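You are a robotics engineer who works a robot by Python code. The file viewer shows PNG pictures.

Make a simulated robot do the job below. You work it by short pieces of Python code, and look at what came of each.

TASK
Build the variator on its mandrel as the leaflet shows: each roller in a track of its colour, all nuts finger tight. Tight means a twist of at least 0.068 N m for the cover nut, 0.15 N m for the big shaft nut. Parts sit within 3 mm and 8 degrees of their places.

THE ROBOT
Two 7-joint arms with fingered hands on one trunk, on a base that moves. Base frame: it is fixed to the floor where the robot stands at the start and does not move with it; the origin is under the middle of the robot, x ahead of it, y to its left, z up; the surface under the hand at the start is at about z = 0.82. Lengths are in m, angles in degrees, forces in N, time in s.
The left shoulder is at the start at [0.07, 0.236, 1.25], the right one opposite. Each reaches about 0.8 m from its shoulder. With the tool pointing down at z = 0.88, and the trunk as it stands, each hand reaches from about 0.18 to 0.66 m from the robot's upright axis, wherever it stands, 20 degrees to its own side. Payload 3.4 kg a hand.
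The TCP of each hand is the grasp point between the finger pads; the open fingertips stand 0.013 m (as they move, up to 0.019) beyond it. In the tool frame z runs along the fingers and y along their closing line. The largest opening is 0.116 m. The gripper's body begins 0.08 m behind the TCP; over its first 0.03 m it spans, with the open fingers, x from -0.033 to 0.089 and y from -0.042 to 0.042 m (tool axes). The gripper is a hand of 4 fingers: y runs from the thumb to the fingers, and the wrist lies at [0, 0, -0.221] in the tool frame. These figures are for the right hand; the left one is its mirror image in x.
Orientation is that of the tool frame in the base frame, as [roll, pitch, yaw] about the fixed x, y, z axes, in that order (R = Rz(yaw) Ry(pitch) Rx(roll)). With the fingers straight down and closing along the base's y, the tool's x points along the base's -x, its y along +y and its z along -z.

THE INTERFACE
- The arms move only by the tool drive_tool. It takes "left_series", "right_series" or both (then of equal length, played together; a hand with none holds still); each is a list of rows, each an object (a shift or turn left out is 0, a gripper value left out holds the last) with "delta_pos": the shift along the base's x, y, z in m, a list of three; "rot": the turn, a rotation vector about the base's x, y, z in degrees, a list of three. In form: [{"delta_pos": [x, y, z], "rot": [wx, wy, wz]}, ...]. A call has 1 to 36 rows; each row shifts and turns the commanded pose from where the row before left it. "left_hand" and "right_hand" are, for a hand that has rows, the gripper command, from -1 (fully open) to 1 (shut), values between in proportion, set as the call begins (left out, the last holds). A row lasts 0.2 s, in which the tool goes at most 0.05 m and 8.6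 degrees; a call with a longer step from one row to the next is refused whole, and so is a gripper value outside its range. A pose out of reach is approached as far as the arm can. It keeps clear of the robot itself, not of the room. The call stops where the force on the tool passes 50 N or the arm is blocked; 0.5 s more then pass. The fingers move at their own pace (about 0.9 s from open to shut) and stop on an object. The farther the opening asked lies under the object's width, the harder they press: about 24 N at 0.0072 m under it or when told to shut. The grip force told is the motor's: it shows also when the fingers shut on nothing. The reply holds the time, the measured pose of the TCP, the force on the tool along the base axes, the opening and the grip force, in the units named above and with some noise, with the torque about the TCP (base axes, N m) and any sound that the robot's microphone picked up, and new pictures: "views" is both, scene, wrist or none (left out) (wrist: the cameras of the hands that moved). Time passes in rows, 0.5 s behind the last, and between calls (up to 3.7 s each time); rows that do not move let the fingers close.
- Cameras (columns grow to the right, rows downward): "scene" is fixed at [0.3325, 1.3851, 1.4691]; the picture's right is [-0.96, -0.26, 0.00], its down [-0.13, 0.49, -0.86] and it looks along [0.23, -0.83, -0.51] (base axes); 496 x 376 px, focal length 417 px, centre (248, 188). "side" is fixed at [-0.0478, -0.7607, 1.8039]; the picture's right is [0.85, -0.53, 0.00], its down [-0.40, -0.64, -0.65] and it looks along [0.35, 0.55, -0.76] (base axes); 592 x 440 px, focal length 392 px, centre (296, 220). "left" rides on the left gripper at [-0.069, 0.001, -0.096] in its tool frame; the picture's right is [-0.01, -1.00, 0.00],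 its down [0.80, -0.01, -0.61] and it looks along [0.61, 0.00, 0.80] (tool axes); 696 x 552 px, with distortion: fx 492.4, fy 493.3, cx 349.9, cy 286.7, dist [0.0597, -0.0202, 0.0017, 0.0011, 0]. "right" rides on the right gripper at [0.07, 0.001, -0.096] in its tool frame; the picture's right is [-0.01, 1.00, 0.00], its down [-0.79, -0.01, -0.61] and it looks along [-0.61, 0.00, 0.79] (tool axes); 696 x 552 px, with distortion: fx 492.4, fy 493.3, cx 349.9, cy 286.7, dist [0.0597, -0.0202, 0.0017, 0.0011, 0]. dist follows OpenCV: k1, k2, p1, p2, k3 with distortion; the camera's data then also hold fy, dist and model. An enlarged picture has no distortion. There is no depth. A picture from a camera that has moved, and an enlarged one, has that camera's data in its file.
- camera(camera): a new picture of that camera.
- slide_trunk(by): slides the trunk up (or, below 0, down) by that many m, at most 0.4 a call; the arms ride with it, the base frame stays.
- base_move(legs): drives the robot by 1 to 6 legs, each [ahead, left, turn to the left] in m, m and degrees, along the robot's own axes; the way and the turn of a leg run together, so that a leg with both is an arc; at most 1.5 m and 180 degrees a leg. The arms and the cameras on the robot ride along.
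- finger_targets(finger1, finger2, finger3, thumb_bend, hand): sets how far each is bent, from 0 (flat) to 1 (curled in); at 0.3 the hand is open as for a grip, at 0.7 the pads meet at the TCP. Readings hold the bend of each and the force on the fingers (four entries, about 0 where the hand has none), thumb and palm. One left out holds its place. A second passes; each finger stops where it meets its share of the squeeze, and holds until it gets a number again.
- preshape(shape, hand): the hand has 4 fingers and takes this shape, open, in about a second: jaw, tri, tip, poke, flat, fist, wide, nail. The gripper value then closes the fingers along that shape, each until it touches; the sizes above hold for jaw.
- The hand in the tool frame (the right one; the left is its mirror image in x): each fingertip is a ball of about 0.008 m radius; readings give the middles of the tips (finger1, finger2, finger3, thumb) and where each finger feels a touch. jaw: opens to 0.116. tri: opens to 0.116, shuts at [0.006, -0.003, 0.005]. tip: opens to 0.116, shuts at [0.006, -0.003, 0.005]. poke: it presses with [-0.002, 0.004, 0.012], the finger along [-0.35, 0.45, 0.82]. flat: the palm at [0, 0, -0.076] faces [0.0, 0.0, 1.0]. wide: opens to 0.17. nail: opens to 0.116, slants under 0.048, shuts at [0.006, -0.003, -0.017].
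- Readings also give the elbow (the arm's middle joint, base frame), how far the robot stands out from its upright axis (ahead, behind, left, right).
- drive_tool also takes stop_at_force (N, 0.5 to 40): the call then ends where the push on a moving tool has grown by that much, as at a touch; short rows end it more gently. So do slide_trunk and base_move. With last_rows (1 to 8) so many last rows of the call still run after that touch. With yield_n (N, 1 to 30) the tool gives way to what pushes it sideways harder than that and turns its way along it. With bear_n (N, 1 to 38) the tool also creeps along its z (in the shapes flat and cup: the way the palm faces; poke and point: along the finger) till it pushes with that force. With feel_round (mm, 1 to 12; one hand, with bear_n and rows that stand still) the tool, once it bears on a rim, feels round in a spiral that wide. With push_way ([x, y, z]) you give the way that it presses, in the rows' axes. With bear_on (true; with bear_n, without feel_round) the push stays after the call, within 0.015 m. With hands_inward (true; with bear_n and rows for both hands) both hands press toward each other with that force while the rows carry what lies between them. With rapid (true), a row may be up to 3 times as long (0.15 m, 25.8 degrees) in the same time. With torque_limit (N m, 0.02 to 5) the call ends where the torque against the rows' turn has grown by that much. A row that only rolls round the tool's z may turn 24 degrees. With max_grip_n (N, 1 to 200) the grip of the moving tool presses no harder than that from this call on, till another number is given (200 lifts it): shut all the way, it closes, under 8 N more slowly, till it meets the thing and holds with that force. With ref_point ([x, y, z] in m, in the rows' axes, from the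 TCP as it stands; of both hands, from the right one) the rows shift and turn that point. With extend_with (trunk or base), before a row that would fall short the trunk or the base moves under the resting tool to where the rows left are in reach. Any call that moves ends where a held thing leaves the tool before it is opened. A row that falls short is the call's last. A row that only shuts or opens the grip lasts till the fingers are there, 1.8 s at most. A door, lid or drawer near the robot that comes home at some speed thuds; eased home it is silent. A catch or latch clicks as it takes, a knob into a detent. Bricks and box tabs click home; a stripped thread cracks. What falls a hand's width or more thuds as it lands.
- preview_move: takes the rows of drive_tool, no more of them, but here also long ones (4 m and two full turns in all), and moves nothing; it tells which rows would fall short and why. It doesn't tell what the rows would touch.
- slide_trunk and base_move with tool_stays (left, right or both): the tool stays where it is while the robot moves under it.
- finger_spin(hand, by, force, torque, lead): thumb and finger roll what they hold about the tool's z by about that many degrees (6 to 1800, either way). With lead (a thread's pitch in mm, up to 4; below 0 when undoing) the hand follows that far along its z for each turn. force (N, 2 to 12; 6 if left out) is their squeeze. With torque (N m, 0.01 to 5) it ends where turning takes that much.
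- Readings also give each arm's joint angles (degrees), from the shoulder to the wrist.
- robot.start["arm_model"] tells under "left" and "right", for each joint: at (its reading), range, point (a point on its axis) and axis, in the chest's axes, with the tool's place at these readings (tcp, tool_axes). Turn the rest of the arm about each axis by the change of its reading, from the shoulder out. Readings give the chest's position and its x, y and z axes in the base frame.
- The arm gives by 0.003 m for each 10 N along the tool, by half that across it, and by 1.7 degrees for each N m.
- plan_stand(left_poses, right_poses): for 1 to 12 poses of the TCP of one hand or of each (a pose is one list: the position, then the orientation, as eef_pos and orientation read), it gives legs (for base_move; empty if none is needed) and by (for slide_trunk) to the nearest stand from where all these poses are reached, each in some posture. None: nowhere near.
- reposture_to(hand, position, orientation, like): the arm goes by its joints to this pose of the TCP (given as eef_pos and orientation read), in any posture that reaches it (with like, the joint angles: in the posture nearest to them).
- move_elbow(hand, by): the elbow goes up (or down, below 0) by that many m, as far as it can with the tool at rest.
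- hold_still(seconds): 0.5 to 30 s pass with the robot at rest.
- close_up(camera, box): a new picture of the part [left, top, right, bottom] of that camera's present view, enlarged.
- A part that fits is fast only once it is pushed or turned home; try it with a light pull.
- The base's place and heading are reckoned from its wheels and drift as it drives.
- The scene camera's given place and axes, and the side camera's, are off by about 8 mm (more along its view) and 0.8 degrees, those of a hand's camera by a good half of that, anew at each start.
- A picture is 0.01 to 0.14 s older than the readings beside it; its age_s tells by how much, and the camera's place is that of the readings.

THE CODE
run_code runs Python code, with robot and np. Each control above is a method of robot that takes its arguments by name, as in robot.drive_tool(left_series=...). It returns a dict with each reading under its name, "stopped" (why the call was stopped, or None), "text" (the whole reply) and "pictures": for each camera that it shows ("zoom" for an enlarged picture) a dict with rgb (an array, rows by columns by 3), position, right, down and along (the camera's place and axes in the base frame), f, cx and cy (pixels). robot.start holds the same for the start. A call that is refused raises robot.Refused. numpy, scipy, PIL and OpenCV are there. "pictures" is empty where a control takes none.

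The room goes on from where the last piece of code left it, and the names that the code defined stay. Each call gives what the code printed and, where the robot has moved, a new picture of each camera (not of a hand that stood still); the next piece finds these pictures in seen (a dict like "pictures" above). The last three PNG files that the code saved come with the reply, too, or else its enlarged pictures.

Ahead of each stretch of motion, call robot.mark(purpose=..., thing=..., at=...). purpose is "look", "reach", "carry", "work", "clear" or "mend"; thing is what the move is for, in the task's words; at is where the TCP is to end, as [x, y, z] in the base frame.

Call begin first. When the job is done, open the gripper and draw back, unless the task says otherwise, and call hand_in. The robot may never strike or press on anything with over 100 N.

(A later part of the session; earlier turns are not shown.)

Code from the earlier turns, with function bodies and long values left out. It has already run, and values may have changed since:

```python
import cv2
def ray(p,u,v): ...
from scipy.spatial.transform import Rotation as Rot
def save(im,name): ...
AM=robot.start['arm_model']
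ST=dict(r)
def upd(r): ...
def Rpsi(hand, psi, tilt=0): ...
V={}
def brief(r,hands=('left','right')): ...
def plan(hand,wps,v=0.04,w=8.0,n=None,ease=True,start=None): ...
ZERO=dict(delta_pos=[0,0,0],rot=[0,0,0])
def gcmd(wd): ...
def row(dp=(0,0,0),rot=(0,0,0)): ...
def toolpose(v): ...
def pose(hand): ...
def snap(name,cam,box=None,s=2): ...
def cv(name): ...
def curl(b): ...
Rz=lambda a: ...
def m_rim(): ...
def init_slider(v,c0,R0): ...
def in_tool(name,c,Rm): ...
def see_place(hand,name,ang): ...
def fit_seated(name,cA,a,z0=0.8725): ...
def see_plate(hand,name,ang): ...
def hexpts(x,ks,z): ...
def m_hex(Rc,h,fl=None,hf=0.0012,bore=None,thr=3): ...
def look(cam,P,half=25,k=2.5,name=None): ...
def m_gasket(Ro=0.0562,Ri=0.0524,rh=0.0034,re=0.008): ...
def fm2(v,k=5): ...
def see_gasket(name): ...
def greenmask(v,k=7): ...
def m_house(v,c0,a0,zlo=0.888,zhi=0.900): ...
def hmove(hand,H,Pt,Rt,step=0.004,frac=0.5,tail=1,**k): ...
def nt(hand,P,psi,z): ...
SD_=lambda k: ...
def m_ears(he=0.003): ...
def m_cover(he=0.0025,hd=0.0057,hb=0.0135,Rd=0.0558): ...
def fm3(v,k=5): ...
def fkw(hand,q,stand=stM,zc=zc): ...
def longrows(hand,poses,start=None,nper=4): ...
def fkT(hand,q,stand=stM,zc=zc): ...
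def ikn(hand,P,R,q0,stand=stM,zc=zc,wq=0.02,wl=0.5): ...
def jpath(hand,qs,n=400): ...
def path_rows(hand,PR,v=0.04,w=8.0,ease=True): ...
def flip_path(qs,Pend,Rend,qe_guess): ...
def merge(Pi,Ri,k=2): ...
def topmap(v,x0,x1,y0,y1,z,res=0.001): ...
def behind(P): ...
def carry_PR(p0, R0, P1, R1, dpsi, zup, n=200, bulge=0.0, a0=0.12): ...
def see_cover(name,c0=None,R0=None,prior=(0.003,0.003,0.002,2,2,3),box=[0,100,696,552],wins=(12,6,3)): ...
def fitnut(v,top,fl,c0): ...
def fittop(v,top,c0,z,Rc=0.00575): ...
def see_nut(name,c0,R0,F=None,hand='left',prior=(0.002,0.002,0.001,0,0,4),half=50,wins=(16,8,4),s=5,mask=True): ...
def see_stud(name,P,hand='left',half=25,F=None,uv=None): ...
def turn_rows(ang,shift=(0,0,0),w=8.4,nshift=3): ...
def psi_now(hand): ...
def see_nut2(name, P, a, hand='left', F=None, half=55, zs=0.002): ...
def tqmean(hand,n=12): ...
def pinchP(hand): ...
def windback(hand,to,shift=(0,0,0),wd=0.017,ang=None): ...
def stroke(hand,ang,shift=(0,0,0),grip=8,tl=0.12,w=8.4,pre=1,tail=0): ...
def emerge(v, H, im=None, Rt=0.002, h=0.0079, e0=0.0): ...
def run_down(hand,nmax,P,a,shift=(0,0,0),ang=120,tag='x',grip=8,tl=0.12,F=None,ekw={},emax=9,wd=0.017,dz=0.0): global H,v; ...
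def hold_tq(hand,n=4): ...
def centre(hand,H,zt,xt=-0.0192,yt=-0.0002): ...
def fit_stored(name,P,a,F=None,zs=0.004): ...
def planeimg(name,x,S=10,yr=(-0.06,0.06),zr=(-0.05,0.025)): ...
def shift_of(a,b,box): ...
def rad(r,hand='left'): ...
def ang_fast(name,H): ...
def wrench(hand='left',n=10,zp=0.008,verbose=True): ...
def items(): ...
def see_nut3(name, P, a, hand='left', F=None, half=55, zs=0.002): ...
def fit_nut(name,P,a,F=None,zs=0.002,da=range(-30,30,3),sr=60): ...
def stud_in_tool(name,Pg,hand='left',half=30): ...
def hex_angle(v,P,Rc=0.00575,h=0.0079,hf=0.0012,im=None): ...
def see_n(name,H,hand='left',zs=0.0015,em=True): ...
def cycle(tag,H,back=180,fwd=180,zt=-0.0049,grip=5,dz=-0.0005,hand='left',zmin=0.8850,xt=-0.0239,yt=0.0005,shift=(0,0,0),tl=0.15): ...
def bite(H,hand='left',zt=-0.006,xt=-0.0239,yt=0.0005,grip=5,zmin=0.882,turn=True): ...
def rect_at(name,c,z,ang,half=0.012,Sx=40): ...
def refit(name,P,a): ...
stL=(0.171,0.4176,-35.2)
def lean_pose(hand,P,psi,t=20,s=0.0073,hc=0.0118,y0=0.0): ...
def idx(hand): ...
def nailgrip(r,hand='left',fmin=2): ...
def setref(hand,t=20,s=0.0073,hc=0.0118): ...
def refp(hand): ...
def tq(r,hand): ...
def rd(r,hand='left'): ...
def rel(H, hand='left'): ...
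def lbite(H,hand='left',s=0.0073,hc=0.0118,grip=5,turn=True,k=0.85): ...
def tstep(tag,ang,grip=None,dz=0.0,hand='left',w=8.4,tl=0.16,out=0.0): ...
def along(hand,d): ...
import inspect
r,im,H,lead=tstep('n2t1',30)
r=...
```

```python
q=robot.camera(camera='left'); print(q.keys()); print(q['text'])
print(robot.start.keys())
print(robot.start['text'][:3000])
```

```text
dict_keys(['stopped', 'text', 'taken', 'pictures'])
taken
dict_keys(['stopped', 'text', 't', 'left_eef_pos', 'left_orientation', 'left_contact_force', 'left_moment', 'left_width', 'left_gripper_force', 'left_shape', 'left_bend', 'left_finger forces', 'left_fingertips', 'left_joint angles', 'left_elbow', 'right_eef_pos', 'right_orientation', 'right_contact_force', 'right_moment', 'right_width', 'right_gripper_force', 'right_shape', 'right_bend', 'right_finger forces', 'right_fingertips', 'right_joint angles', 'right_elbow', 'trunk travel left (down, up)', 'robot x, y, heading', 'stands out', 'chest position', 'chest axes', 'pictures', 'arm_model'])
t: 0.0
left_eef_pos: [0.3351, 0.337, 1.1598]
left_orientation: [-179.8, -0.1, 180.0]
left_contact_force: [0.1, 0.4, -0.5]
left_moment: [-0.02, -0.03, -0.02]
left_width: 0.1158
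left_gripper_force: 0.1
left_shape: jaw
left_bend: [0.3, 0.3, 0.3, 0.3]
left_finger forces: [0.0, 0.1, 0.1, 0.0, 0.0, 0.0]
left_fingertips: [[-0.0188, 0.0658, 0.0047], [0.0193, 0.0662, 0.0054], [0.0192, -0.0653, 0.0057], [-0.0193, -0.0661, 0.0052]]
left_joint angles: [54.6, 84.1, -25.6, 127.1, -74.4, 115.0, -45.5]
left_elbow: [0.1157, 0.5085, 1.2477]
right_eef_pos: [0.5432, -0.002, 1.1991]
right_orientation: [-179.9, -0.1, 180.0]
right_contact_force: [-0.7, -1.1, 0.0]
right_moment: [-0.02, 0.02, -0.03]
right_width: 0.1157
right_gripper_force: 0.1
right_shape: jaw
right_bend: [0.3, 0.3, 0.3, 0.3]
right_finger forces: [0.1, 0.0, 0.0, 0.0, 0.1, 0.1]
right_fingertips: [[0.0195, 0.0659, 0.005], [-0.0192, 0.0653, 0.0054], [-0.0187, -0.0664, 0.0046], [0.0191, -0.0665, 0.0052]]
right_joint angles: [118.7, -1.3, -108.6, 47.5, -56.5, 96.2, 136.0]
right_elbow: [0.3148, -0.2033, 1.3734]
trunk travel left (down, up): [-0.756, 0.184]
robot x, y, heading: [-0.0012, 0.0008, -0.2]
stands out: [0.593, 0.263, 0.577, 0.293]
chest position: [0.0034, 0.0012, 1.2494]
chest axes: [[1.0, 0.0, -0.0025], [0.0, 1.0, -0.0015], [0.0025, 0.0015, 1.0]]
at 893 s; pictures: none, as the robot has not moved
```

```python
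for i in range(12):
    r=upd(robot.hold_still(seconds=0.5)); R=Rot.from_euler('xyz',r['left_orientation'],degrees=True)
    print(r['left_finger forces'],Rz(-psi_now('left')).apply(r['left_contact_force']).round(1),r['left_moment'],r['left_gripper_force'],r.get('left_touch'))
print(len(V), list(V.keys())[-60:])
```

```text
[0.0, 1.7, 2.3, 0.0, 0.0, 0.1] [8.3 2.5 9.7] [0.05, 0.31, 0.02] 5.5 [None, [0.0152, 0.0043, -0.012], [0.0162, -0.0053, -0.0113], None]
[0.0, 1.6, 2.5, 0.1, 0.0, 0.1] [ 9.   1.9 10. ] [0.02, 0.24, 0.03] 5.0 [None, [0.0154, 0.0039, -0.0122], [0.0155, -0.0045, -0.0105], None]
[0.0, 1.7, 2.2, 0.0, 0.0, 0.0] [ 8.4  3.  10.1] [0.02, 0.21, 0.04] 4.8 [None, [0.0152, 0.0042, -0.0113], [0.0156, -0.0045, -0.011], None]
[0.1, 0.0, 0.0, 0.0, 0.0, 0.0] [5.  2.1 5. ] [0.04, -0.03, 0.04] 5.2 None
[0.0, 1.7, 2.2, 0.1, 0.1, 0.1] [5.8 2.6 6. ] [0.01, 0.08, 0.06] 5.2 [None, [0.015, 0.0034, -0.0125], [0.016, -0.0053, -0.0111], None]
[0.0, 0.1, 0.1, 0.0, 0.1, 0.0] [6.7 2.2 7.9] [0.04, 0.15, 0.03] 4.9 None
[0.0, 1.5, 2.4, 0.1, 0.1, 0.1] [8.8 3.2 9.6] [0.04, 0.32, 0.0] 4.5 [None, [0.0145, 0.0033, -0.0121], [0.0153, -0.0042, -0.011], None]
[0.0, 1.5, 2.4, 0.0, 0.0, 0.0] [8.1 2.4 9.7] [0.02, 0.3, 0.01] 5.0 [None, [0.0146, 0.0038, -0.0126], [0.0164, -0.0048, -0.011], None]
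[0.1, 0.0, 0.0, 0.0, 0.1, 0.0] [4.3 3.  4.6] [0.02, -0.05, 0.05] 4.7 None
[0.0, 1.7, 2.2, 0.0, 0.0, 0.0] [6.2 2.8 5.8] [-0.01, 0.06, 0.03] 5.2 [None, [0.0153, 0.0037, -0.012], [0.0161, -0.0049, -0.0117], None]
[0.0, 0.0, 0.0, 0.0, 0.0, 0.0] [6.9 3.3 9.1] [0.03, 0.16, 0.03] 5.1 None
[0.1, 1.7, 2.2, 0.1, 0.1, 0.1] [8.1 1.8 9.8] [0.03, 0.23, 0.0] 5.2 [None, [0.0154, 0.0035, -0.0119], [0.0158, -0.0054, -0.011], None]
422 ['n1Q', 'n1R', 'n1S', 'tips_now', 'full_now', 'n1T', 'n1U', 'n1V', 'n1W', 'n1X', 'n1Y', 'cr0', 'cr1', 'cr2', 'cr3', 'cr4', 'n1Z', 'n2b', 'n2c', 'n2d', 'm2a', 'm2b', 'm2c', 'm2d', 'm2s', 'm2t', 'm2e', 'm2f', 'm2g', 'm2h', 'm2i', 'm2j', 'm2k0', 'm2k1', 'm2l', 'm2m', 'm2n', 'm30', 'm31', 'm32', 'm33', 'm34', 'm35', 'm40', 'm40e', 'm41', 'm42', 'm43', 'm50', 'm51', 'm52', 'm53', 'm540', 'm55', 'm56', 'm570', 'm58', 'm59', 'n2x', 'n2t1']
at 905 s; pictures: scene, side
```

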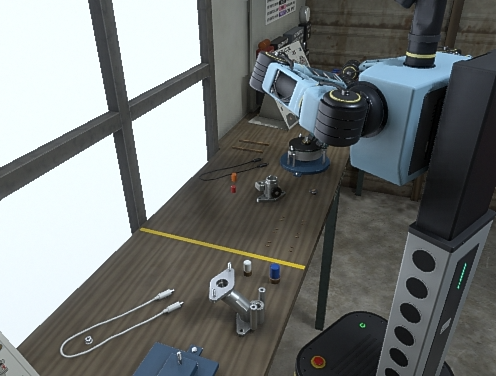

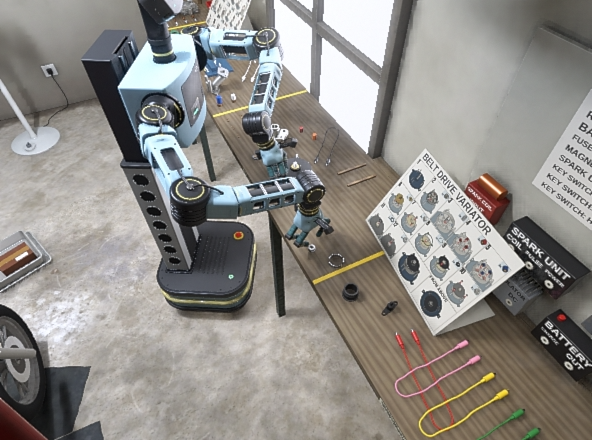

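```python
a=robot.camera(camera='left')['pictures']['left']; b=robot.camera(camera='right')['pictures']['right']
save(np.hstack([a['rgb'],b['rgb']]),'a.png')
```

```text
at 909 s; pictures: a.png
```

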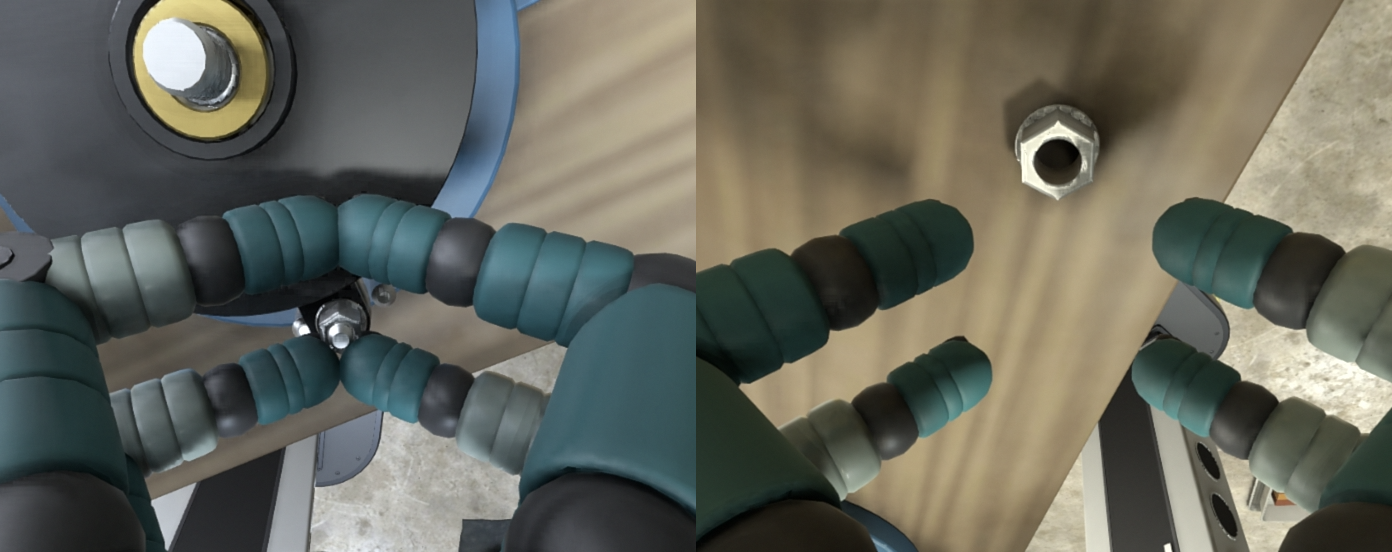

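```python
snap('rt_far','right',[170,310,330,440],s=6); snap('rt_far2','right',[410,310,570,440],s=6)
print(V['rt_far']['rgb'].shape)
save(np.hstack([V['rt_far']['rgb'],V['rt_far2']['rgb']]),'a.png')
pr=pose('right')[0]
im=look('side',pr+[0,0,0.02],half=30,k=2.5); save(im,'b.png')
```

```text
(780, 960, 3)
at 917 s; pictures: a.png, b.png
```

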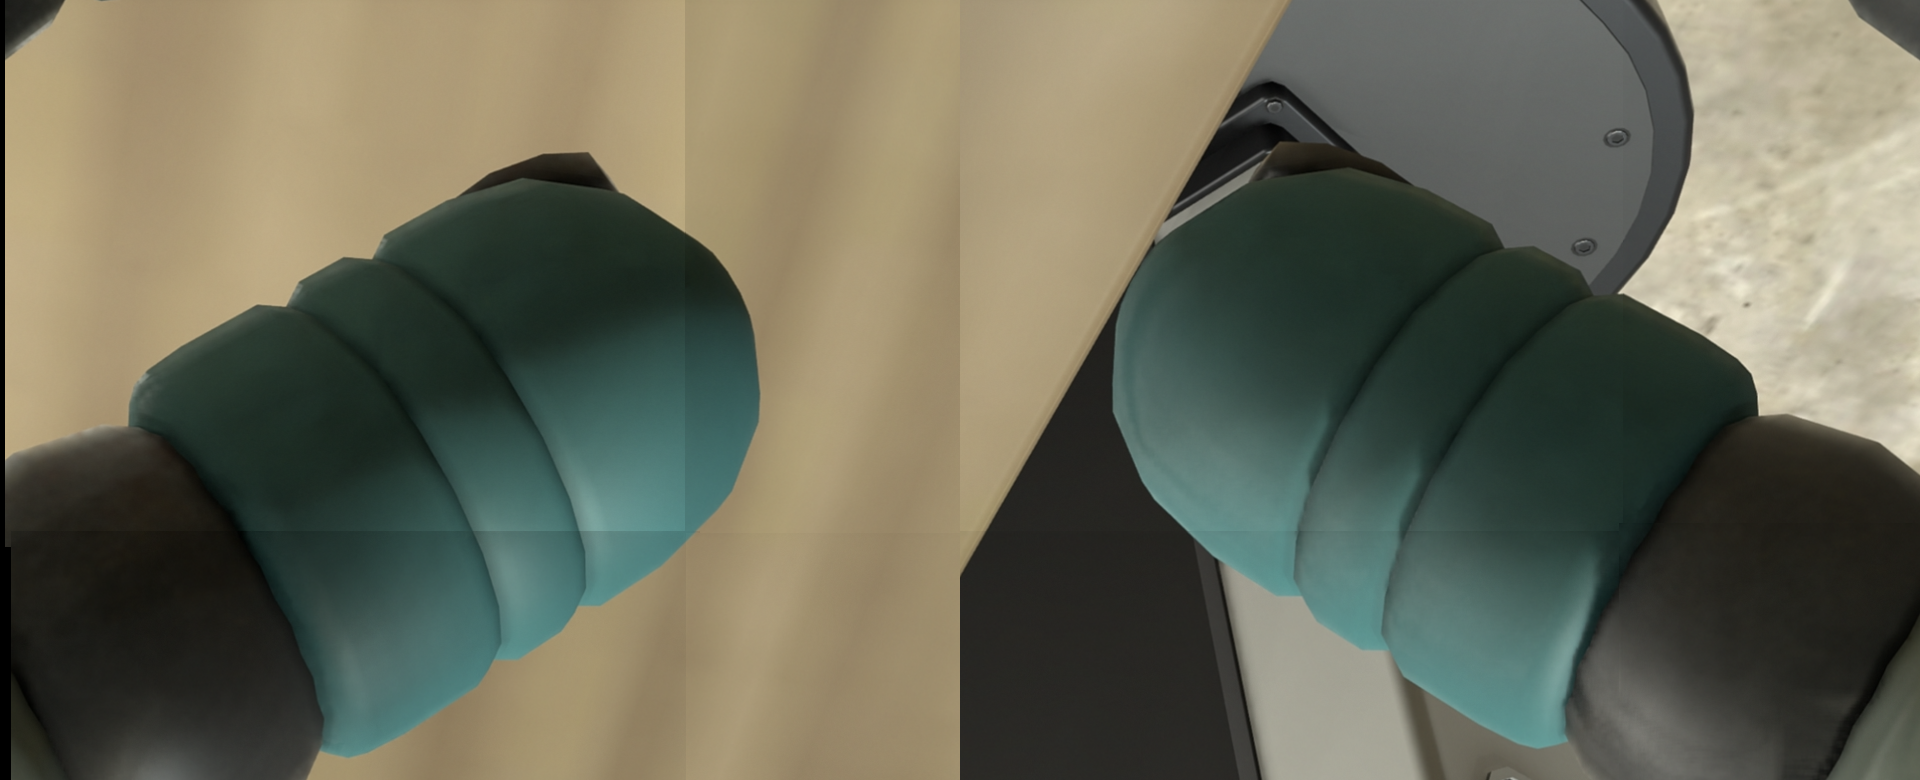

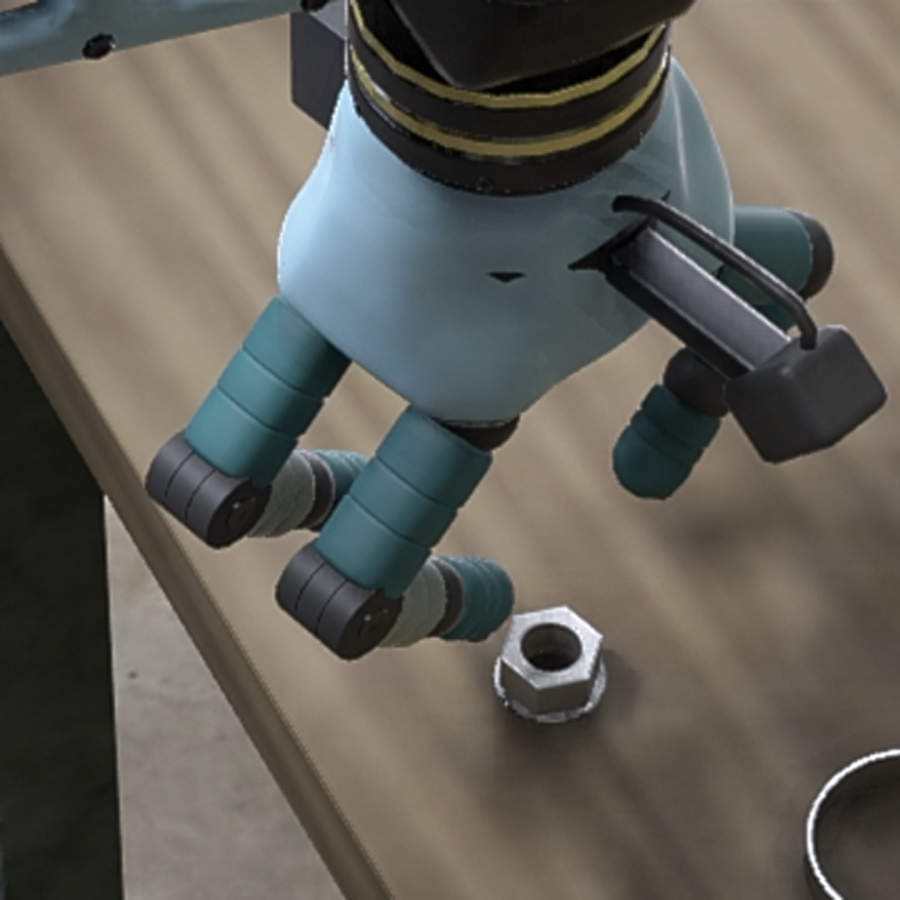

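```python
def bp(name,u,w,x):
    v=cv(name); p,R=toolpose(V[name]); p=pose(v['cam'])[0]; R=pose(v['cam'])[1]
    d=R.inv().apply(ray(v,u,w)); o=R.inv().apply(np.array(v['position'])-p); return (o+d*(x-o[0])/d[0])*1000
print('tips',np.array(ST['right_fingertips'])*1000)
for nm,pts in (('rt_far',dict(nailc=(588,152),nail2=(545,154),nail3=(617,190),nail4=(465,193),top=(525,178),tip=(758,400),bot=(600,603),s1=(378,262),s1b=(585,600),s3=(130,400),s3b=(335,755))),('rt_far2',dict(nailc=(318,142),nail3=(293,183),nail4=(450,183),top=(385,168),tip=(153,390),s1=(540,247),s1b=(335,595),s3=(795,400),s3b=(590,745)))):
    for k,(u,w) in pts.items():
        print(nm,k,[bp(nm,u,w,x).round(1).tolist() for x in ((-0.019,-0.0165,-0.0155,-0.014) if 'nail' in k else (-0.019,))])
    for a,b in (('s1','s1b'),('s3','s3b')):
        m=(np.array(pts[a])+pts[b])/2; print('  mid',a,bp(nm,*m,-0.019).round(1), 'dia px',np.linalg.norm(np.array(pts[a])-pts[b]).round(0))
print(V['rt_far']['f'])
```

```text
tips [[ 19.   24.8 -16.8]
 [-19.1  24.5 -16.3]
 [-19.5 -23.6 -17.9]
 [ 19.5 -25.3 -16.8]]
rt_far nailc [[-19.0, -25.4, -2.8], [-16.5, -24.8, -5.5], [-15.5, -24.5, -6.5], [-14.0, -24.1, -8.1]]
rt_far nail2 [[-19.0, -27.3, -2.9], [-16.5, -26.6, -5.6], [-15.5, -26.3, -6.6], [-14.0, -25.9, -8.2]]
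rt_far nail3 [[-19.0, -23.8, -5.2], [-16.5, -23.2, -7.8], [-15.5, -23.0, -8.8], [-14.0, -22.6, -10.4]]
rt_far nail4 [[-19.0, -30.4, -5.3], [-16.5, -29.6, -7.9], [-15.5, -29.3, -9.0], [-14.0, -28.8, -10.5]]
rt_far top [[-19.0, -27.9, -4.4]]
rt_far tip [[-19.0, -16.6, -17.1]]
rt_far bot [[-19.0, -21.5, -27.1]]
rt_far s1 [[-19.0, -33.3, -9.5]]
rt_far s1b [[-19.0, -22.1, -27.0]]
rt_far s3 [[-19.0, -41.7, -17.1]]
rt_far s3b [[-19.0, -30.0, -33.8]]
  mid s1 [-19.  -27.4 -18.8] dia px 396.0
  mid s3 [-19.  -35.5 -25.9] dia px 410.0
rt_far2 nailc [[-19.0, 25.5, -2.2], [-16.5, 24.7, -4.9], [-15.5, 24.4, -6.0], [-14.0, 23.9, -7.6]]
rt_far2 nail3 [[-19.0, 24.0, -4.8], [-16.5, 23.3, -7.4], [-15.5, 23.0, -8.4], [-14.0, 22.5, -10.0]]
rt_far2 nail4 [[-19.0, 30.7, -4.8], [-16.5, 29.8, -7.4], [-15.5, 29.4, -8.5], [-14.0, 28.8, -10.0]]
rt_far2 top [[-19.0, 28.1, -3.9]]
rt_far2 tip [[-19.0, 16.5, -16.6]]
rt_far2 s1 [[-19.0, 33.7, -8.7]]
rt_far2 s1b [[-19.0, 21.9, -26.7]]
rt_far2 s3 [[-19.0, 41.7, -17.1]]
rt_far2 s3b [[-19.0, 29.7, -33.2]]
  mid s1 [-19.   27.4 -18.2] dia px 404.0
  mid s3 [-19.   35.4 -25.6] dia px 401.0
2954.3999999999996
at 917 s; pictures: none, as the robot has not moved
```

```python
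def tri2(obs):
    A=np.zeros((3,3));b=np.zeros(3)
    for nm,u,w in obs:
        v=cv(nm); d=ray(v,u,w); d=d/np.linalg.norm(d); M=np.eye(3)-np.outer(d,d); A+=M; b+=M@np.array(v['position'])
    return np.linalg.solve(A,b)
pa=tri2([('n2x',505,190),('n2t1',518,128)]); pb=tri2([('n2x',62,150),('n2t1',108,303)])
print('pins',pa.round(4),pb.round(4),'nut',H['P'].round(4))
snap('lt_far','left',[180,310,500,450],s=3)
for k,(u,w) in dict(dipL=(236,403),dipR=(447,401)).items(): print(k,bp('lt_far',(u-180)*3,(w-310)*3,0.0187).round(1))
print(np.array(ST['left_fingertips'])*1000)
print(AM['left']['range'])
ims=[]
for nm in ['m2a','m2b','m2c','m2d','m2s','m30','m33','m40','m50','m53']:
    try:
        i=rect_at(nm,H['P'],0.890,173.6,half=0.022,Sx=9); cv2.putText(i,nm,(5,20),0,0.7,(255,255,0),2); ims.append(i)
    except Exception as e: print(nm,e)
save(np.vstack([np.hstack(ims[:5]),np.hstack(ims[5:10])]),'a.png')
```

```text
pins [0.4214 0.0981 0.8835] [0.4243 0.1219 0.8853] nut [0.4231 0.1105 0.8906]
dipL [ 18.7  21.6 -27.9]
dipR [ 18.7 -26.  -26.7]
[[-19.5   6.2 -19.7]
 [ 18.6   7.  -19.3]
 [ 18.7  -7.8 -18.1]
 [-18.8  -6.4 -17.9]]
[[-66.0, 170.0], [-23.0, 147.0], [-147.0, 147.0], [2.0, 144.0], [-164.0, 164.0], [-115.0, 115.0], [-172.0, 172.0]]
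at 921 s; pictures: a.png
```

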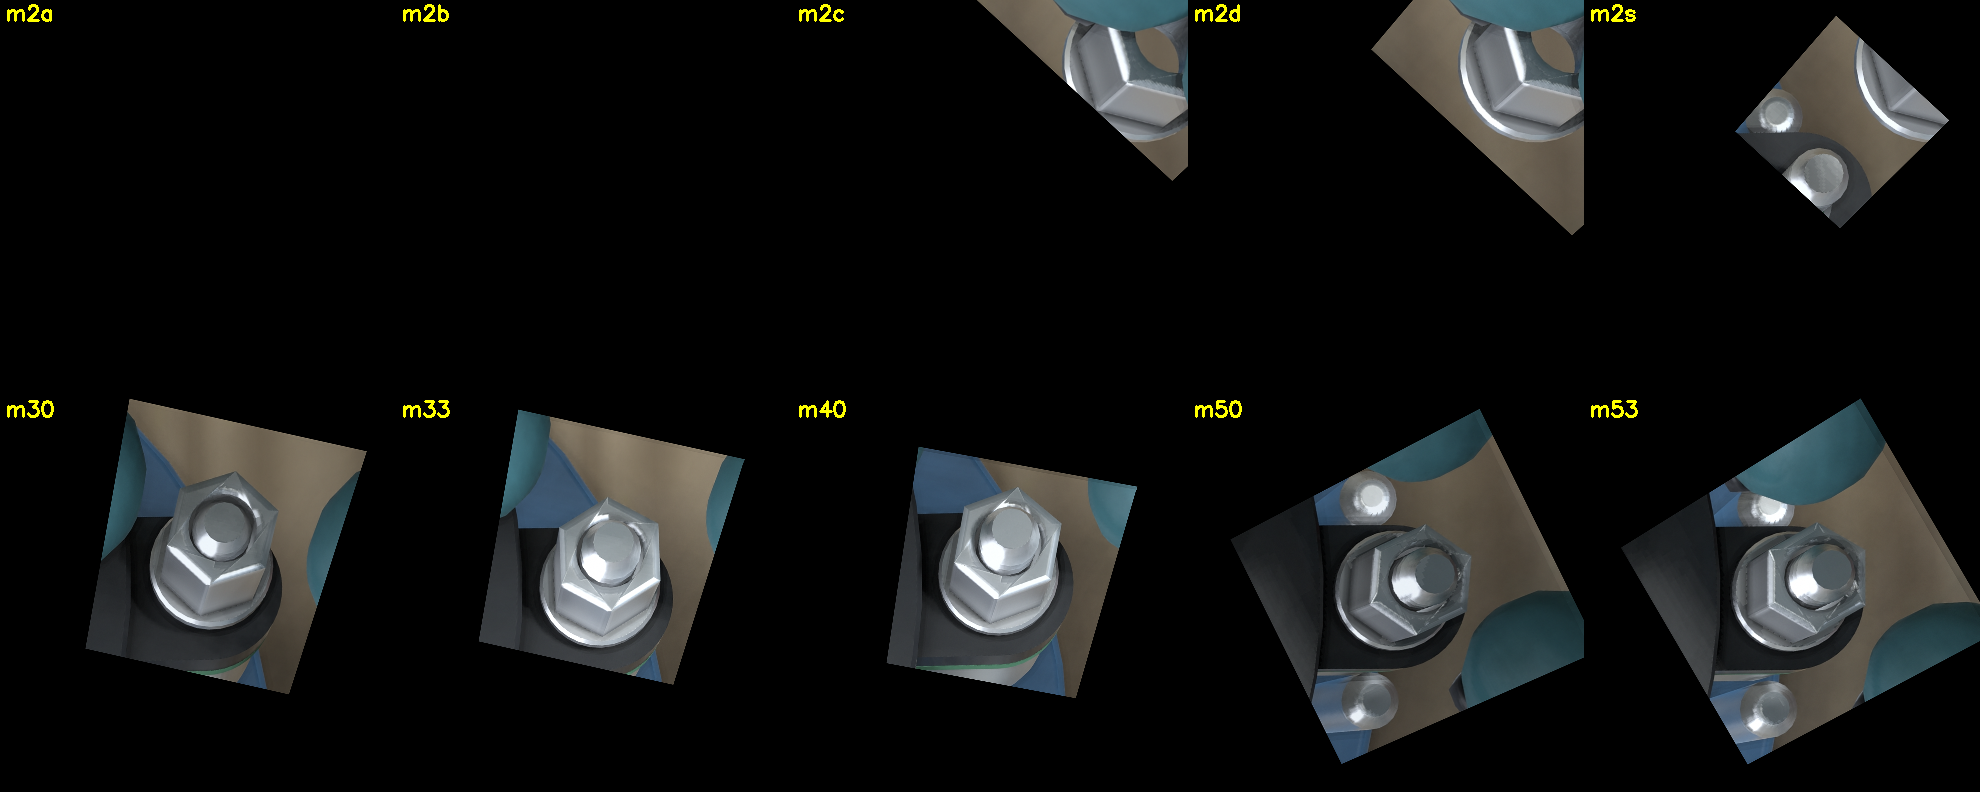

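```python
ASM4=np.array([0.4852,0.1030])
def roll_R(hand,n,rho,side,lean=0):
    # side=-1: the fingers at tool -y work, +1: those at tool +y. n: heading of the flat's outward normal
    psi=n+90*side*(1 if hand=='left' else -1)
    R0=Rpsi(hand,psi,lean); assert side*R0.apply([0,1,0])[:2]@[np.cos(np.radians(n)),np.sin(np.radians(n))]>0.9
    ax=np.array([np.cos(np.radians(n-90)),np.sin(np.radians(n-90)),0])
    return Rot.from_rotvec(-np.radians(rho)*ax)*R0
def roll_pose(hand,P,n,rho,side,bt,dn,dc,hc,lean=0):
    R=roll_R(hand,n,rho,side,lean); ball=np.array(P)+Rz(n).apply([dn,-dc,hc]); return ball-R.apply(bt),R
def finger_pts(p,R,yb=0.0103):
    out=[]
    for x in (-0.019,0.019):
        for s in (-1,1):
            K=np.array([[x,s*yb,-0.018],[x,s*(yb+0.0167),-0.028],[x,s*(yb+0.052),-0.048],[x,s*0.035,-0.09]]); rr=[0.008,0.0088,0.012,0.012]
            for i in range(3):
                for t in np.linspace(0,1,7): out.append(np.r_[p+R.apply(K[i]+(K[i+1]-K[i])*t),rr[i]+(rr[i+1]-rr[i])*t,x,s,i+t])
    return np.array(out)
def cyl_d(Q,c,r,top):
    dr=np.linalg.norm(Q[:,:2]-np.array(c)[:2],axis=1)-r; dz=Q[:,2]-top
    return np.where((dr>0)&(dz>0),np.hypot(dr,dz),np.maximum(dr,dz))-Q[:,3]
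def obst():
    O=[('cover',ASM4,0.055,0.894),('boss',ASM4,0.018,0.903),('thread',ASM4,0.006,0.920),('base',ASM4,0.095,0.835),('table',ASM4,5,0.8205)]
    for a in (293.6,173.6,53.6):
        c=ASM4+0.0623*np.array([np.cos(np.radians(a)),np.sin(np.radians(a))]); O+=[('ear%d'%a,c,0.0085,0.890),('nut%d'%a,c,0.0055,0.8972),('stud%d'%a,c,0.003,0.902)]
    O+=[('pinA',(0.4214,0.0981),0.003,0.8848),('pinB',(0.4243,0.1219),0.003,0.8848)]
    return O
def clear(p,R,yb=0.0103,k=4):
    Q=finger_pts(p,R,yb); res=[]
    for nm,c,r,top in obst():
        d=cyl_d(Q,c,r,top); i=d.argmin(); res.append((round(d[i]*1000,1),nm,int(Q[i,4]*1000),int(Q[i,5]),round(Q[i,6],1)))
    return sorted(res)[:k]
P2=np.array([0.4229,0.1102,0.8900]); bt=[0.019,-0.0103,-0.0180]
q=ST['left_joint angles']
for n in (187,170,150,130):
    p,R=roll_pose('left',P2,n,45,-1,bt,0.0123,0.0055,0.0086); e,q=ikn('left',p,R,q,stand=stL,zc=1.164)
    print(n,p.round(4),'e %.1f'%e,q.round(0),clear(p,R))
```

```text
187 [0.4322 0.0977 0.8932] e 22.4 [  78.  -20. -101.   79. -129.  112.  -42.] [(np.float64(0.5), 'nut173', 19, -1, np.float64(0.0)), (np.float64(2.2), 'ear173', 19, -1, np.float64(0.0)), (np.float64(2.9), 'stud173', 19, -1, np.float64(0.0)), (np.float64(11.1), 'pinB', 19, -1, np.float64(0.0))]
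170 [0.4281 0.0956 0.8932] e 0.0 [  76.  -20. -102.   84. -137.  111.  -53.] [(np.float64(0.6), 'nut173', 19, -1, np.float64(0.0)), (np.float64(2.2), 'ear173', 19, -1, np.float64(0.0)), (np.float64(2.9), 'stud173', 19, -1, np.float64(0.0)), (np.float64(9.2), 'pinB', 19, -1, np.float64(0.0))]
150 [0.4228 0.0947 0.8932] e 0.0 [  82.  -12. -106.   99. -139.  100.  -60.] [(np.float64(0.5), 'nut173', 19, -1, np.float64(0.0)), (np.float64(2.2), 'ear173', 19, -1, np.float64(0.0)), (np.float64(2.9), 'stud173', 19, -1, np.float64(0.0)), (np.float64(7.2), 'pinB', 19, -1, np.float64(0.0))]
130 [0.4175 0.0956 0.8932] e 0.0 [  88.   -4. -110.  111. -143.   86.  -69.] [(np.float64(0.4), 'nut173', 19, -1, np.float64(0.0)), (np.float64(2.1), 'ear173', 19, -1, np.float64(0.0)), (np.float64(2.8), 'stud173', 19, -1, np.float64(0.0)), (np.float64(5.8), 'pinB', 19, -1, np.float64(0.2))]
at 921 s; pictures: none, as the robot has not moved
```

```python
def fc(c): return ' | '.join('%.1f %s x%d s%d k%.1f'%tuple(x) for x in c)
for lean,rho in ((0,35),(-10,45),(-15,45),(-20,45),(-15,40)):
    q=ST['left_joint angles']; print('lean',lean,'rho',rho)
    for n in (187,160,130,100):
        p,R=roll_pose('left',P2,n,rho,-1,bt,0.0123,0.0055,0.0084,lean); e,q=ikn('left',p,R,q,stand=stL,zc=1.164)
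        print('  ',n,p.round(4),'e %.1f'%e,q.round(0),fc(clear(p,R)))
```

```text
lean 0 rho 35
   187 [0.431  0.0976 0.8896] e 4.7 [  74.  -20.  -94.   75. -130.  112.  -46.] 0.5 nut173 x19 s-1 k0.0 | 1.2 stud173 x19 s1 k0.0 | 2.0 ear173 x19 s-1 k0.0 | 8.7 cover x-19 s1 k0.0
   160 [0.4244 0.0953 0.8896] e 0.0 [  79.  -13. -100.   92. -130.  101.  -60.] 0.5 nut173 x19 s-1 k0.0 | 1.1 stud173 x19 s1 k0.0 | 2.0 ear173 x19 s-1 k0.0 | 7.9 pinB x19 s-1 k0.0
   130 [0.4167 0.0966 0.8896] e 0.0 [  85.   -1. -104.  108. -134.   84.  -79.] 0.4 nut173 x19 s-1 k0.0 | 1.0 stud173 x19 s1 k0.0 | 1.9 ear173 x19 s-1 k0.0 | 5.8 pinB x19 s-1 k0.0
   100 [0.4107 0.1015 0.8896] e 0.0 [  90.   10. -107.  116. -133.   62. -105.] 0.2 nut173 x19 s-1 k0.0 | 0.6 cover x19 s-1 k0.0 | 1.0 stud173 x19 s1 k0.0 | 1.8 ear173 x19 s-1 k0.0
lean -10 rho 45
   187 [0.43   0.0946 0.8955] e 5.0 [  76.  -20. -101.   83. -137.  112.  -42.] 0.5 nut173 x19 s-1 k0.0 | 2.0 ear173 x19 s-1 k0.0 | 2.9 stud173 x19 s-1 k0.0 | 11.0 pinB x19 s-1 k0.0
   160 [0.4222 0.0931 0.8955] e 0.0 [  83.  -11. -106.  102. -141.   98.  -52.] 0.5 nut173 x19 s-1 k0.0 | 2.0 ear173 x19 s-1 k0.0 | 2.9 stud173 x19 s-1 k0.0 | 7.9 pinB x19 s-1 k0.0
   130 [0.4137 0.0957 0.8955] e 0.0 [  91.    3. -112.  117. -148.   74.  -67.] 0.4 nut173 x19 s-1 k0.0 | 1.9 ear173 x19 s-1 k0.0 | 2.8 stud173 x19 s-1 k0.0 | 5.6 pinB x19 s-1 k0.2
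   100 [0.4077 0.1023 0.8955] e 0.0 [  98.   15. -119.  122. -150.   42.  -88.] 0.2 nut173 x19 s-1 k0.0 | 0.6 cover x19 s-1 k0.0 | 1.8 ear173 x19 s-1 k0.0 | 2.6 stud173 x19 s-1 k0.0
lean -15 rho 45
   187 [0.4288 0.0933 0.8969] e 0.1 [  80.  -20. -105.   86. -135.  108.  -38.] 0.5 nut173 x19 s-1 k0.0 | 2.0 ear173 x19 s-1 k0.0 | 2.9 stud173 x19 s-1 k0.0 | 11.0 pinB x19 s-1 k0.0
   160 [0.4205 0.0924 0.8969] e 0.0 [  87.   -9. -109.  106. -141.   93.  -48.] 0.5 nut173 x19 s-1 k0.0 | 2.0 ear173 x19 s-1 k0.0 | 2.9 stud173 x19 s-1 k0.0 | 7.9 pinB x19 s-1 k0.0
   130 [0.4119 0.096  0.8969] e 0.0 [  95.    4. -115.  120. -150.   67.  -63.] 0.4 nut173 x19 s-1 k0.0 | 1.9 ear173 x19 s-1 k0.0 | 2.8 stud173 x19 s-1 k0.0 | 5.5 pinB x19 s-1 k0.2
   100 [0.4063 0.1034 0.8969] e 0.0 [ 103.   15. -123.  121. -152.   32.  -84.] 0.2 nut173 x19 s-1 k0.0 | 0.6 cover x19 s-1 k0.0 | 1.8 ear173 x19 s-1 k0.0 | 2.6 stud173 x19 s-1 k0.0
lean -20 rho 45
   187 [0.4275 0.0921 0.8983] e 0.0 [  88.  -20. -110.   91. -130.  102.  -32.] 0.5 nut173 x19 s-1 k0.0 | 2.0 ear173 x19 s-1 k0.0 | 2.9 stud173 x19 s-1 k0.0 | 11.0 pinB x19 s-1 k0.0
   160 [0.4188 0.092  0.8983] e 0.0 [  95.   -9. -114.  110. -140.   85.  -41.] 0.5 nut173 x19 s-1 k0.0 | 2.0 ear173 x19 s-1 k0.0 | 2.9 stud173 x19 s-1 k0.0 | 7.9 pinB x19 s-1 k0.0
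   130 [0.4102 0.0965 0.8983] e 0.0 [ 102.    5. -121.  122. -153.   58.  -56.] 0.4 nut173 x19 s-1 k0.0 | 1.9 ear173 x19 s-1 k0.0 | 2.8 stud173 x19 s-1 k0.0 | 5.5 pinB x19 s-1 k0.2
   100 [0.4051 0.1047 0.8983] e 0.0 [ 106.   15. -127.  120. -159.   22.  -76.] 0.2 nut173 x19 s-1 k0.0 | 0.6 cover x19 s-1 k0.0 | 1.8 ear173 x19 s-1 k0.0 | 2.6 stud173 x19 s-1 k0.0
lean -15 rho 40
   187 [0.4286 0.0933 0.8955] e 0.0 [  91.  -20. -109.   88. -121.   98.  -32.] 0.5 nut173 x19 s-1 k0.0 | 2.0 ear173 x19 s-1 k0.0 | 2.3 stud173 x19 s1 k0.0 | 10.6 cover x19 s1 k0.0
   160 [0.4203 0.0925 0.8955] e 0.0 [  96.  -10. -112.  106. -131.   84.  -44.] 0.5 nut173 x19 s-1 k0.0 | 2.0 ear173 x19 s-1 k0.0 | 2.2 stud173 x19 s1 k0.0 | 7.9 pinB x19 s-1 k0.0
   130 [0.4118 0.0962 0.8955] e 0.0 [ 102.    3. -117.  118. -141.   60.  -62.] 0.4 nut173 x19 s-1 k0.0 | 1.9 ear173 x19 s-1 k0.0 | 2.1 stud173 x19 s1 k0.0 | 5.8 pinB x19 s-1 k0.0
   100 [0.4063 0.1036 0.8955] e 0.0 [ 110.   10. -126.  119. -143.   26.  -84.] 0.2 nut173 x19 s-1 k0.0 | 0.6 cover x19 s-1 k0.0 | 1.8 ear173 x19 s-1 k0.0 | 2.1 stud173 x19 s1 k0.0
at 921 s; pictures: none, as the robot has not moved
```

```python
def roll_R(hand,n,rho,side,lean=0):
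    # side=-1: the fingers at tool -y work, +1: those at tool +y. n: heading of the flat's outward normal. lean<0: wrist toward the clockwise side
    psi=n+90*side*(1 if hand=='left' else -1); R0=Rpsi(hand,psi,0); nv=np.array([np.cos(np.radians(n)),np.sin(np.radians(n)),0]); assert side*R0.apply([0,1,0])@nv>0.9
    ax=np.array([np.cos(np.radians(n-90)),np.sin(np.radians(n-90)),0])
    return Rot.from_rotvec(-np.radians(lean)*nv)*Rot.from_rotvec(-np.radians(rho)*ax)*R0
bt=[0.019,-0.0123,-0.0178]
for lean,rho in ((-10,42),(-15,42),(-20,42),(-25,45)):
    q=ST['left_joint angles']; print('lean',lean,'rho',rho)
    for n in (187,160,130):
        p,R=roll_pose('left',P2,n,rho,-1,bt,0.0123,0.0065,0.008,lean); e,q=ikn('left',p,R,q,stand=stL,zc=1.164)
        print('  ',n,p.round(4),'z in n frame',Rz(-n).apply(R.apply([0,0,1])).round(2),'e %.1f'%e,q.round(0),fc(clear(p,R,0.0123)))
    p,R=roll_pose('left',P2,187,rho,-1,bt,0.015,0.0065,0.008,lean)
    rows=plan('left',[(p+[0,0,0.008],R)]); print(len(rows),robot.preview_move(left_series=rows)['text'][:300])
```

```text
lean -10 rho 42
   187 [0.4332 0.0983 0.8964] z in n frame [-0.67  0.13 -0.73] e 2.3 [  76.  -20. -100.   81. -134.  112.  -35.] 1.0 nut173 x19 s-1 k0.0 | 2.1 ear173 x19 s-1 k0.0 | 3.5 stud173 x19 s-1 k0.0 | 10.6 pinB x19 s-1 k0.0
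   160 [0.4267 0.0949 0.8964] z in n frame [-0.67  0.13 -0.73] e 0.0 [  83.  -11. -105.  100. -137.   98.  -47.] 1.0 nut173 x19 s-1 k0.0 | 2.1 ear173 x19 s-1 k0.0 | 3.5 stud173 x19 s-1 k0.0 | 7.5 pinB x19 s-1 k0.0
   130 [0.4185 0.0951 0.8964] z in n frame [-0.67  0.13 -0.73] e 0.0 [  90.    2. -110.  115. -143.   76.  -64.] 0.9 nut173 x19 s-1 k0.0 | 2.0 ear173 x19 s-1 k0.0 | 3.4 stud173 x19 s-1 k0.0 | 5.5 pinB x19 s-1 k0.0
10 every row is in reach
left fingertips at the last pose, as now bent (base frame): [[0.426, 0.079, 0.924], [0.422, 0.117, 0.917], [0.412, 0.113, 0.907], [0.418, 0.077, 0.915]]
lean -15 rho 42
   187 [0.4332 0.0982 0.8981] z in n frame [-0.67  0.19 -0.72] e 0.1 [  82.  -20. -104.   85. -129.  108.  -28.] 1.1 nut173 x19 s-1 k0.0 | 2.1 ear173 x19 s-1 k0.0 | 3.5 stud173 x19 s-1 k0.0 | 10.6 pinB x19 s-1 k0.0
   160 [0.4266 0.0949 0.8981] z in n frame [-0.67  0.19 -0.72] e 0.0 [  89.  -10. -108.  104. -135.   93.  -39.] 1.0 nut173 x19 s-1 k0.0 | 2.1 ear173 x19 s-1 k0.0 | 3.5 stud173 x19 s-1 k0.0 | 7.5 pinB x19 s-1 k0.0
   130 [0.4185 0.095  0.8981] z in n frame [-0.67  0.19 -0.72] e 0.0 [  95.    3. -114.  118. -144.   69.  -56.] 0.9 nut173 x19 s-1 k0.0 | 2.0 ear173 x19 s-1 k0.0 | 3.4 stud173 x19 s-1 k0.0 | 5.5 pinB x19 s-1 k0.0
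10 every row is in reach
left fingertips at the last pose, as now bent (base frame): [[0.425, 0.081, 0.926], [0.422, 0.118, 0.916], [0.412, 0.114, 0.906], [0.418, 0.078, 0.917]]
lean -20 rho 42
   187 [0.4332 0.0983 0.8998] z in n frame [-0.67  0.25 -0.7 ] e 0.0 [  88.  -20. -108.   89. -125.  103.  -20.] 1.1 nut173 x19 s-1 k0.0 | 2.1 ear173 x19 s-1 k0.0 | 3.5 stud173 x19 s-1 k0.0 | 10.6 pinB x19 s-1 k0.0
   160 [0.4267 0.0949 0.8998] z in n frame [-0.67  0.25 -0.7 ] e 0.0 [  94.  -10. -112.  107. -135.   88.  -31.] 1.1 nut173 x19 s-1 k0.0 | 2.1 ear173 x19 s-1 k0.0 | 3.5 stud173 x19 s-1 k0.0 | 7.5 pinB x19 s-1 k0.0
   130 [0.4185 0.0951 0.8998] z in n frame [-0.67  0.25 -0.7 ] e 0.0 [ 101.    3. -118.  119. -146.   63.  -47.] 0.9 nut173 x19 s-1 k0.0 | 2.0 ear173 x19 s-1 k0.0 | 3.4 stud173 x19 s-1 k0.0 | 5.5 pinB x19 s-1 k0.0
10 every row is in reach
left fingertips at the last pose, as now bent (base frame): [[0.425, 0.083, 0.929], [0.422, 0.119, 0.916], [0.412, 0.114, 0.906], [0.417, 0.079, 0.92]]
lean -25 rho 45
   187 [0.4333 0.099  0.9025] z in n frame [-0.71  0.3  -0.64] e 0.0 [  85.  -20. -108.   90. -132.  107.  -16.] 1.1 nut173 x19 s-1 k0.0 | 2.1 ear173 x19 s-1 k0.0 | 3.5 stud173 x19 s-1 k0.0 | 10.6 pinB x19 s-1 k0.0
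   160 [0.4271 0.0955 0.9025] z in n frame [-0.71  0.3  -0.64] e 0.0 [  93.   -9. -113.  109. -141.   90.  -25.] 1.1 nut173 x19 s-1 k0.0 | 2.1 ear173 x19 s-1 k0.0 | 3.5 stud173 x19 s-1 k0.0 | 7.5 pinB x19 s-1 k0.0
   130 [0.4192 0.0954 0.9025] z in n frame [-0.71  0.3  -0.64] e 0.0 [ 100.    4. -120.  122. -154.   63.  -39.] 0.9 nut173 x19 s-1 k0.0 | 2.0 ear173 x19 s-1 k0.0 | 3.4 stud173 x19 s-1 k0.0 | 5.4 pinB x19 s-1 k0.2
10 every row is in reach
left fingertips at the last pose, as now bent (base frame): [[0.424, 0.086, 0.932], [0.421, 0.12, 0.916], [0.412, 0.114, 0.906], [0.417, 0.081, 0.924]]
at 928 s; pictures: scene, side
```

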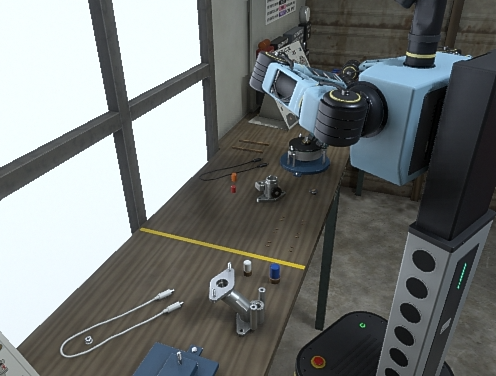

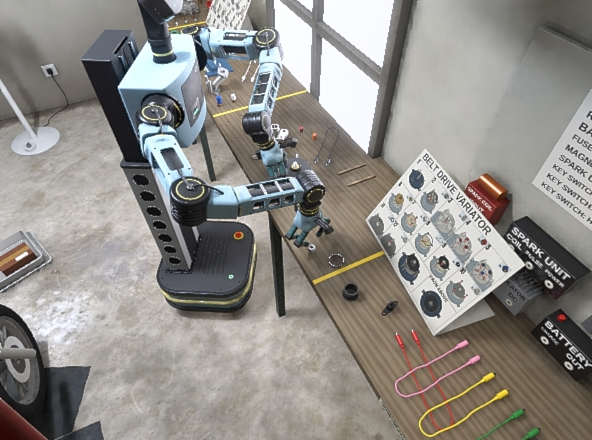

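```python
def cmd_off(hand):
    # commanded minus measured place of the tool, from the preview of a still row
    t=robot.preview_move(**{hand+'_series':[ZERO]})['text']; F=np.array(eval(t.split('(base frame): ')[1].split('\n')[0])); p,R=pose(hand)
    return (F-(p+R.apply(np.array(ST[hand+'_fingertips'])))).mean(0)
def sim_rows(hand,rows,yb=0.0123,start=None,k=2):
    p,R=start or pose(hand)
    for i,r_ in enumerate(rows):
        p=p+np.array(r_['delta_pos']); R=Rot.from_rotvec(np.radians(r_['rot']))*R; print('  ',i,p.round(4),fc(clear(p,R,yb,k)))
off=cmd_off('left'); print('cmd off',(off*1000).round(1))
p0,R0=pose('left')
p,R=roll_pose('left',P2,187,42,-1,bt,0.0155,0.0065,0.0090,-15)
rows=[row((0,0,0.008))]+plan('left',[(p+Rz(187).apply([0.002,0,0.013]),R),(p,R)],start=(p0+[0,0,0.008],R0),v=0.008)
sim_rows('left',rows)
rows[0]=row(np.array([0,0,0.008])-off)
print(robot.preview_move(left_series=rows)['text'])
```

```text
cmd off [ 1.4 -2.  -3. ]
   0 [0.437  0.1039 0.8992] 5.5 stud173 x19 s-1 k0.0 | 7.3 nut173 x19 s-1 k0.0
   1 [0.4357 0.1032 0.9012] 7.5 stud173 x19 s-1 k0.0 | 9.4 nut173 x19 s-1 k0.0
   2 [0.4335 0.102  0.9045] 10.8 stud173 x19 s-1 k0.0 | 12.7 nut173 x19 s-1 k0.0
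   3 [0.4318 0.1009 0.9071] 13.1 stud173 x19 s-1 k0.0 | 14.9 nut173 x19 s-1 k0.0
   4 [0.4304 0.1    0.909 ] 14.5 stud173 x19 s-1 k0.0 | 16.3 nut173 x19 s-1 k0.0
   5 [0.4295 0.0992 0.9104] 15.2 stud173 x19 s-1 k0.0 | 16.9 nut173 x19 s-1 k0.0
   6 [0.4288 0.0986 0.9112] 15.1 stud173 x19 s-1 k0.0 | 16.7 nut173 x19 s-1 k0.0
   7 [0.4284 0.0981 0.9118] 14.5 stud173 x19 s-1 k0.0 | 16.0 nut173 x19 s-1 k0.0
   8 [0.4281 0.0978 0.912 ] 13.5 stud173 x19 s-1 k0.0 | 14.9 nut173 x19 s-1 k0.0
   9 [0.428  0.0976 0.9121] 12.2 stud173 x19 s-1 k0.0 | 13.4 nut173 x19 s-1 k0.0
   10 [0.4281 0.0976 0.9115] 10.8 stud173 x19 s-1 k0.0 | 11.8 nut173 x19 s-1 k0.0
   11 [0.4293 0.0977 0.9038] 6.2 nut173 x19 s-1 k0.0 | 7.2 stud173 x19 s-1 k0.0
   12 [0.43   0.0978 0.8991] 4.0 nut173 x19 s-1 k0.0 | 4.8 ear173 x19 s-1 k0.0
every row is in reach
left fingertips at the last pose, as now bent (base frame): [[0.424, 0.083, 0.922], [0.42, 0.12, 0.913], [0.41, 0.116, 0.902], [0.416, 0.08, 0.914]]
at 933 s; pictures: scene, side
```

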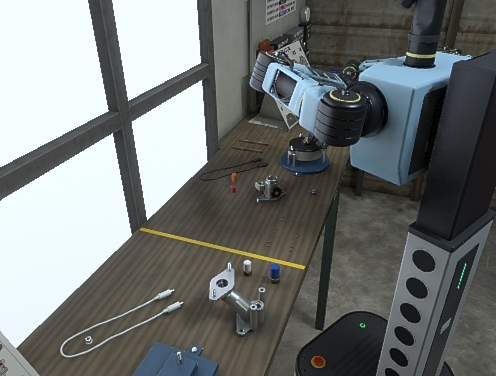

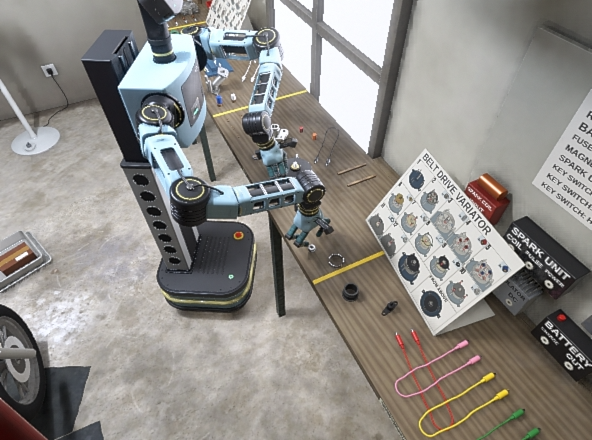

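```python
robot.mark(purpose='reach',thing='small flange nut 2',at=[float(x) for x in p])
r=upd(robot.drive_tool(left_series=rows+[ZERO],left_hand=gcmd(0.012),max_grip_n=200)); brief(r,('left',)); print(r['left_fingertips'],r['left_finger forces'],'target',p.round(4))
snap('p2a','left',[200,230,500,480],s=3); save(V['p2a']['rgb'],'a.png')
```

```text
left [0.4301, 0.098, 0.9007] [137.8, 15.2, 96.9] psi 96.9 F [0.5, 0.7, -0.3] M [0.02, 0.01, 0.03] w 0.0119 gf 0.0 q [90.6, -23.6, -108.6, 83.9, -119.3, 102.6, -23.5]
  > left joints allow a turn about the tool's z of: [140.0, -200.0]
[[-0.0185, 0.0142, -0.0172], [0.019, 0.0142, -0.0179], [0.0192, -0.0145, -0.0185], [-0.0197, -0.0131, -0.0176]] [0.0, 0.0, 0.0, 0.1, 0.1, 0.1] target [0.43   0.0978 0.8991]
at 936 s; pictures: scene, left, side, a.png
```

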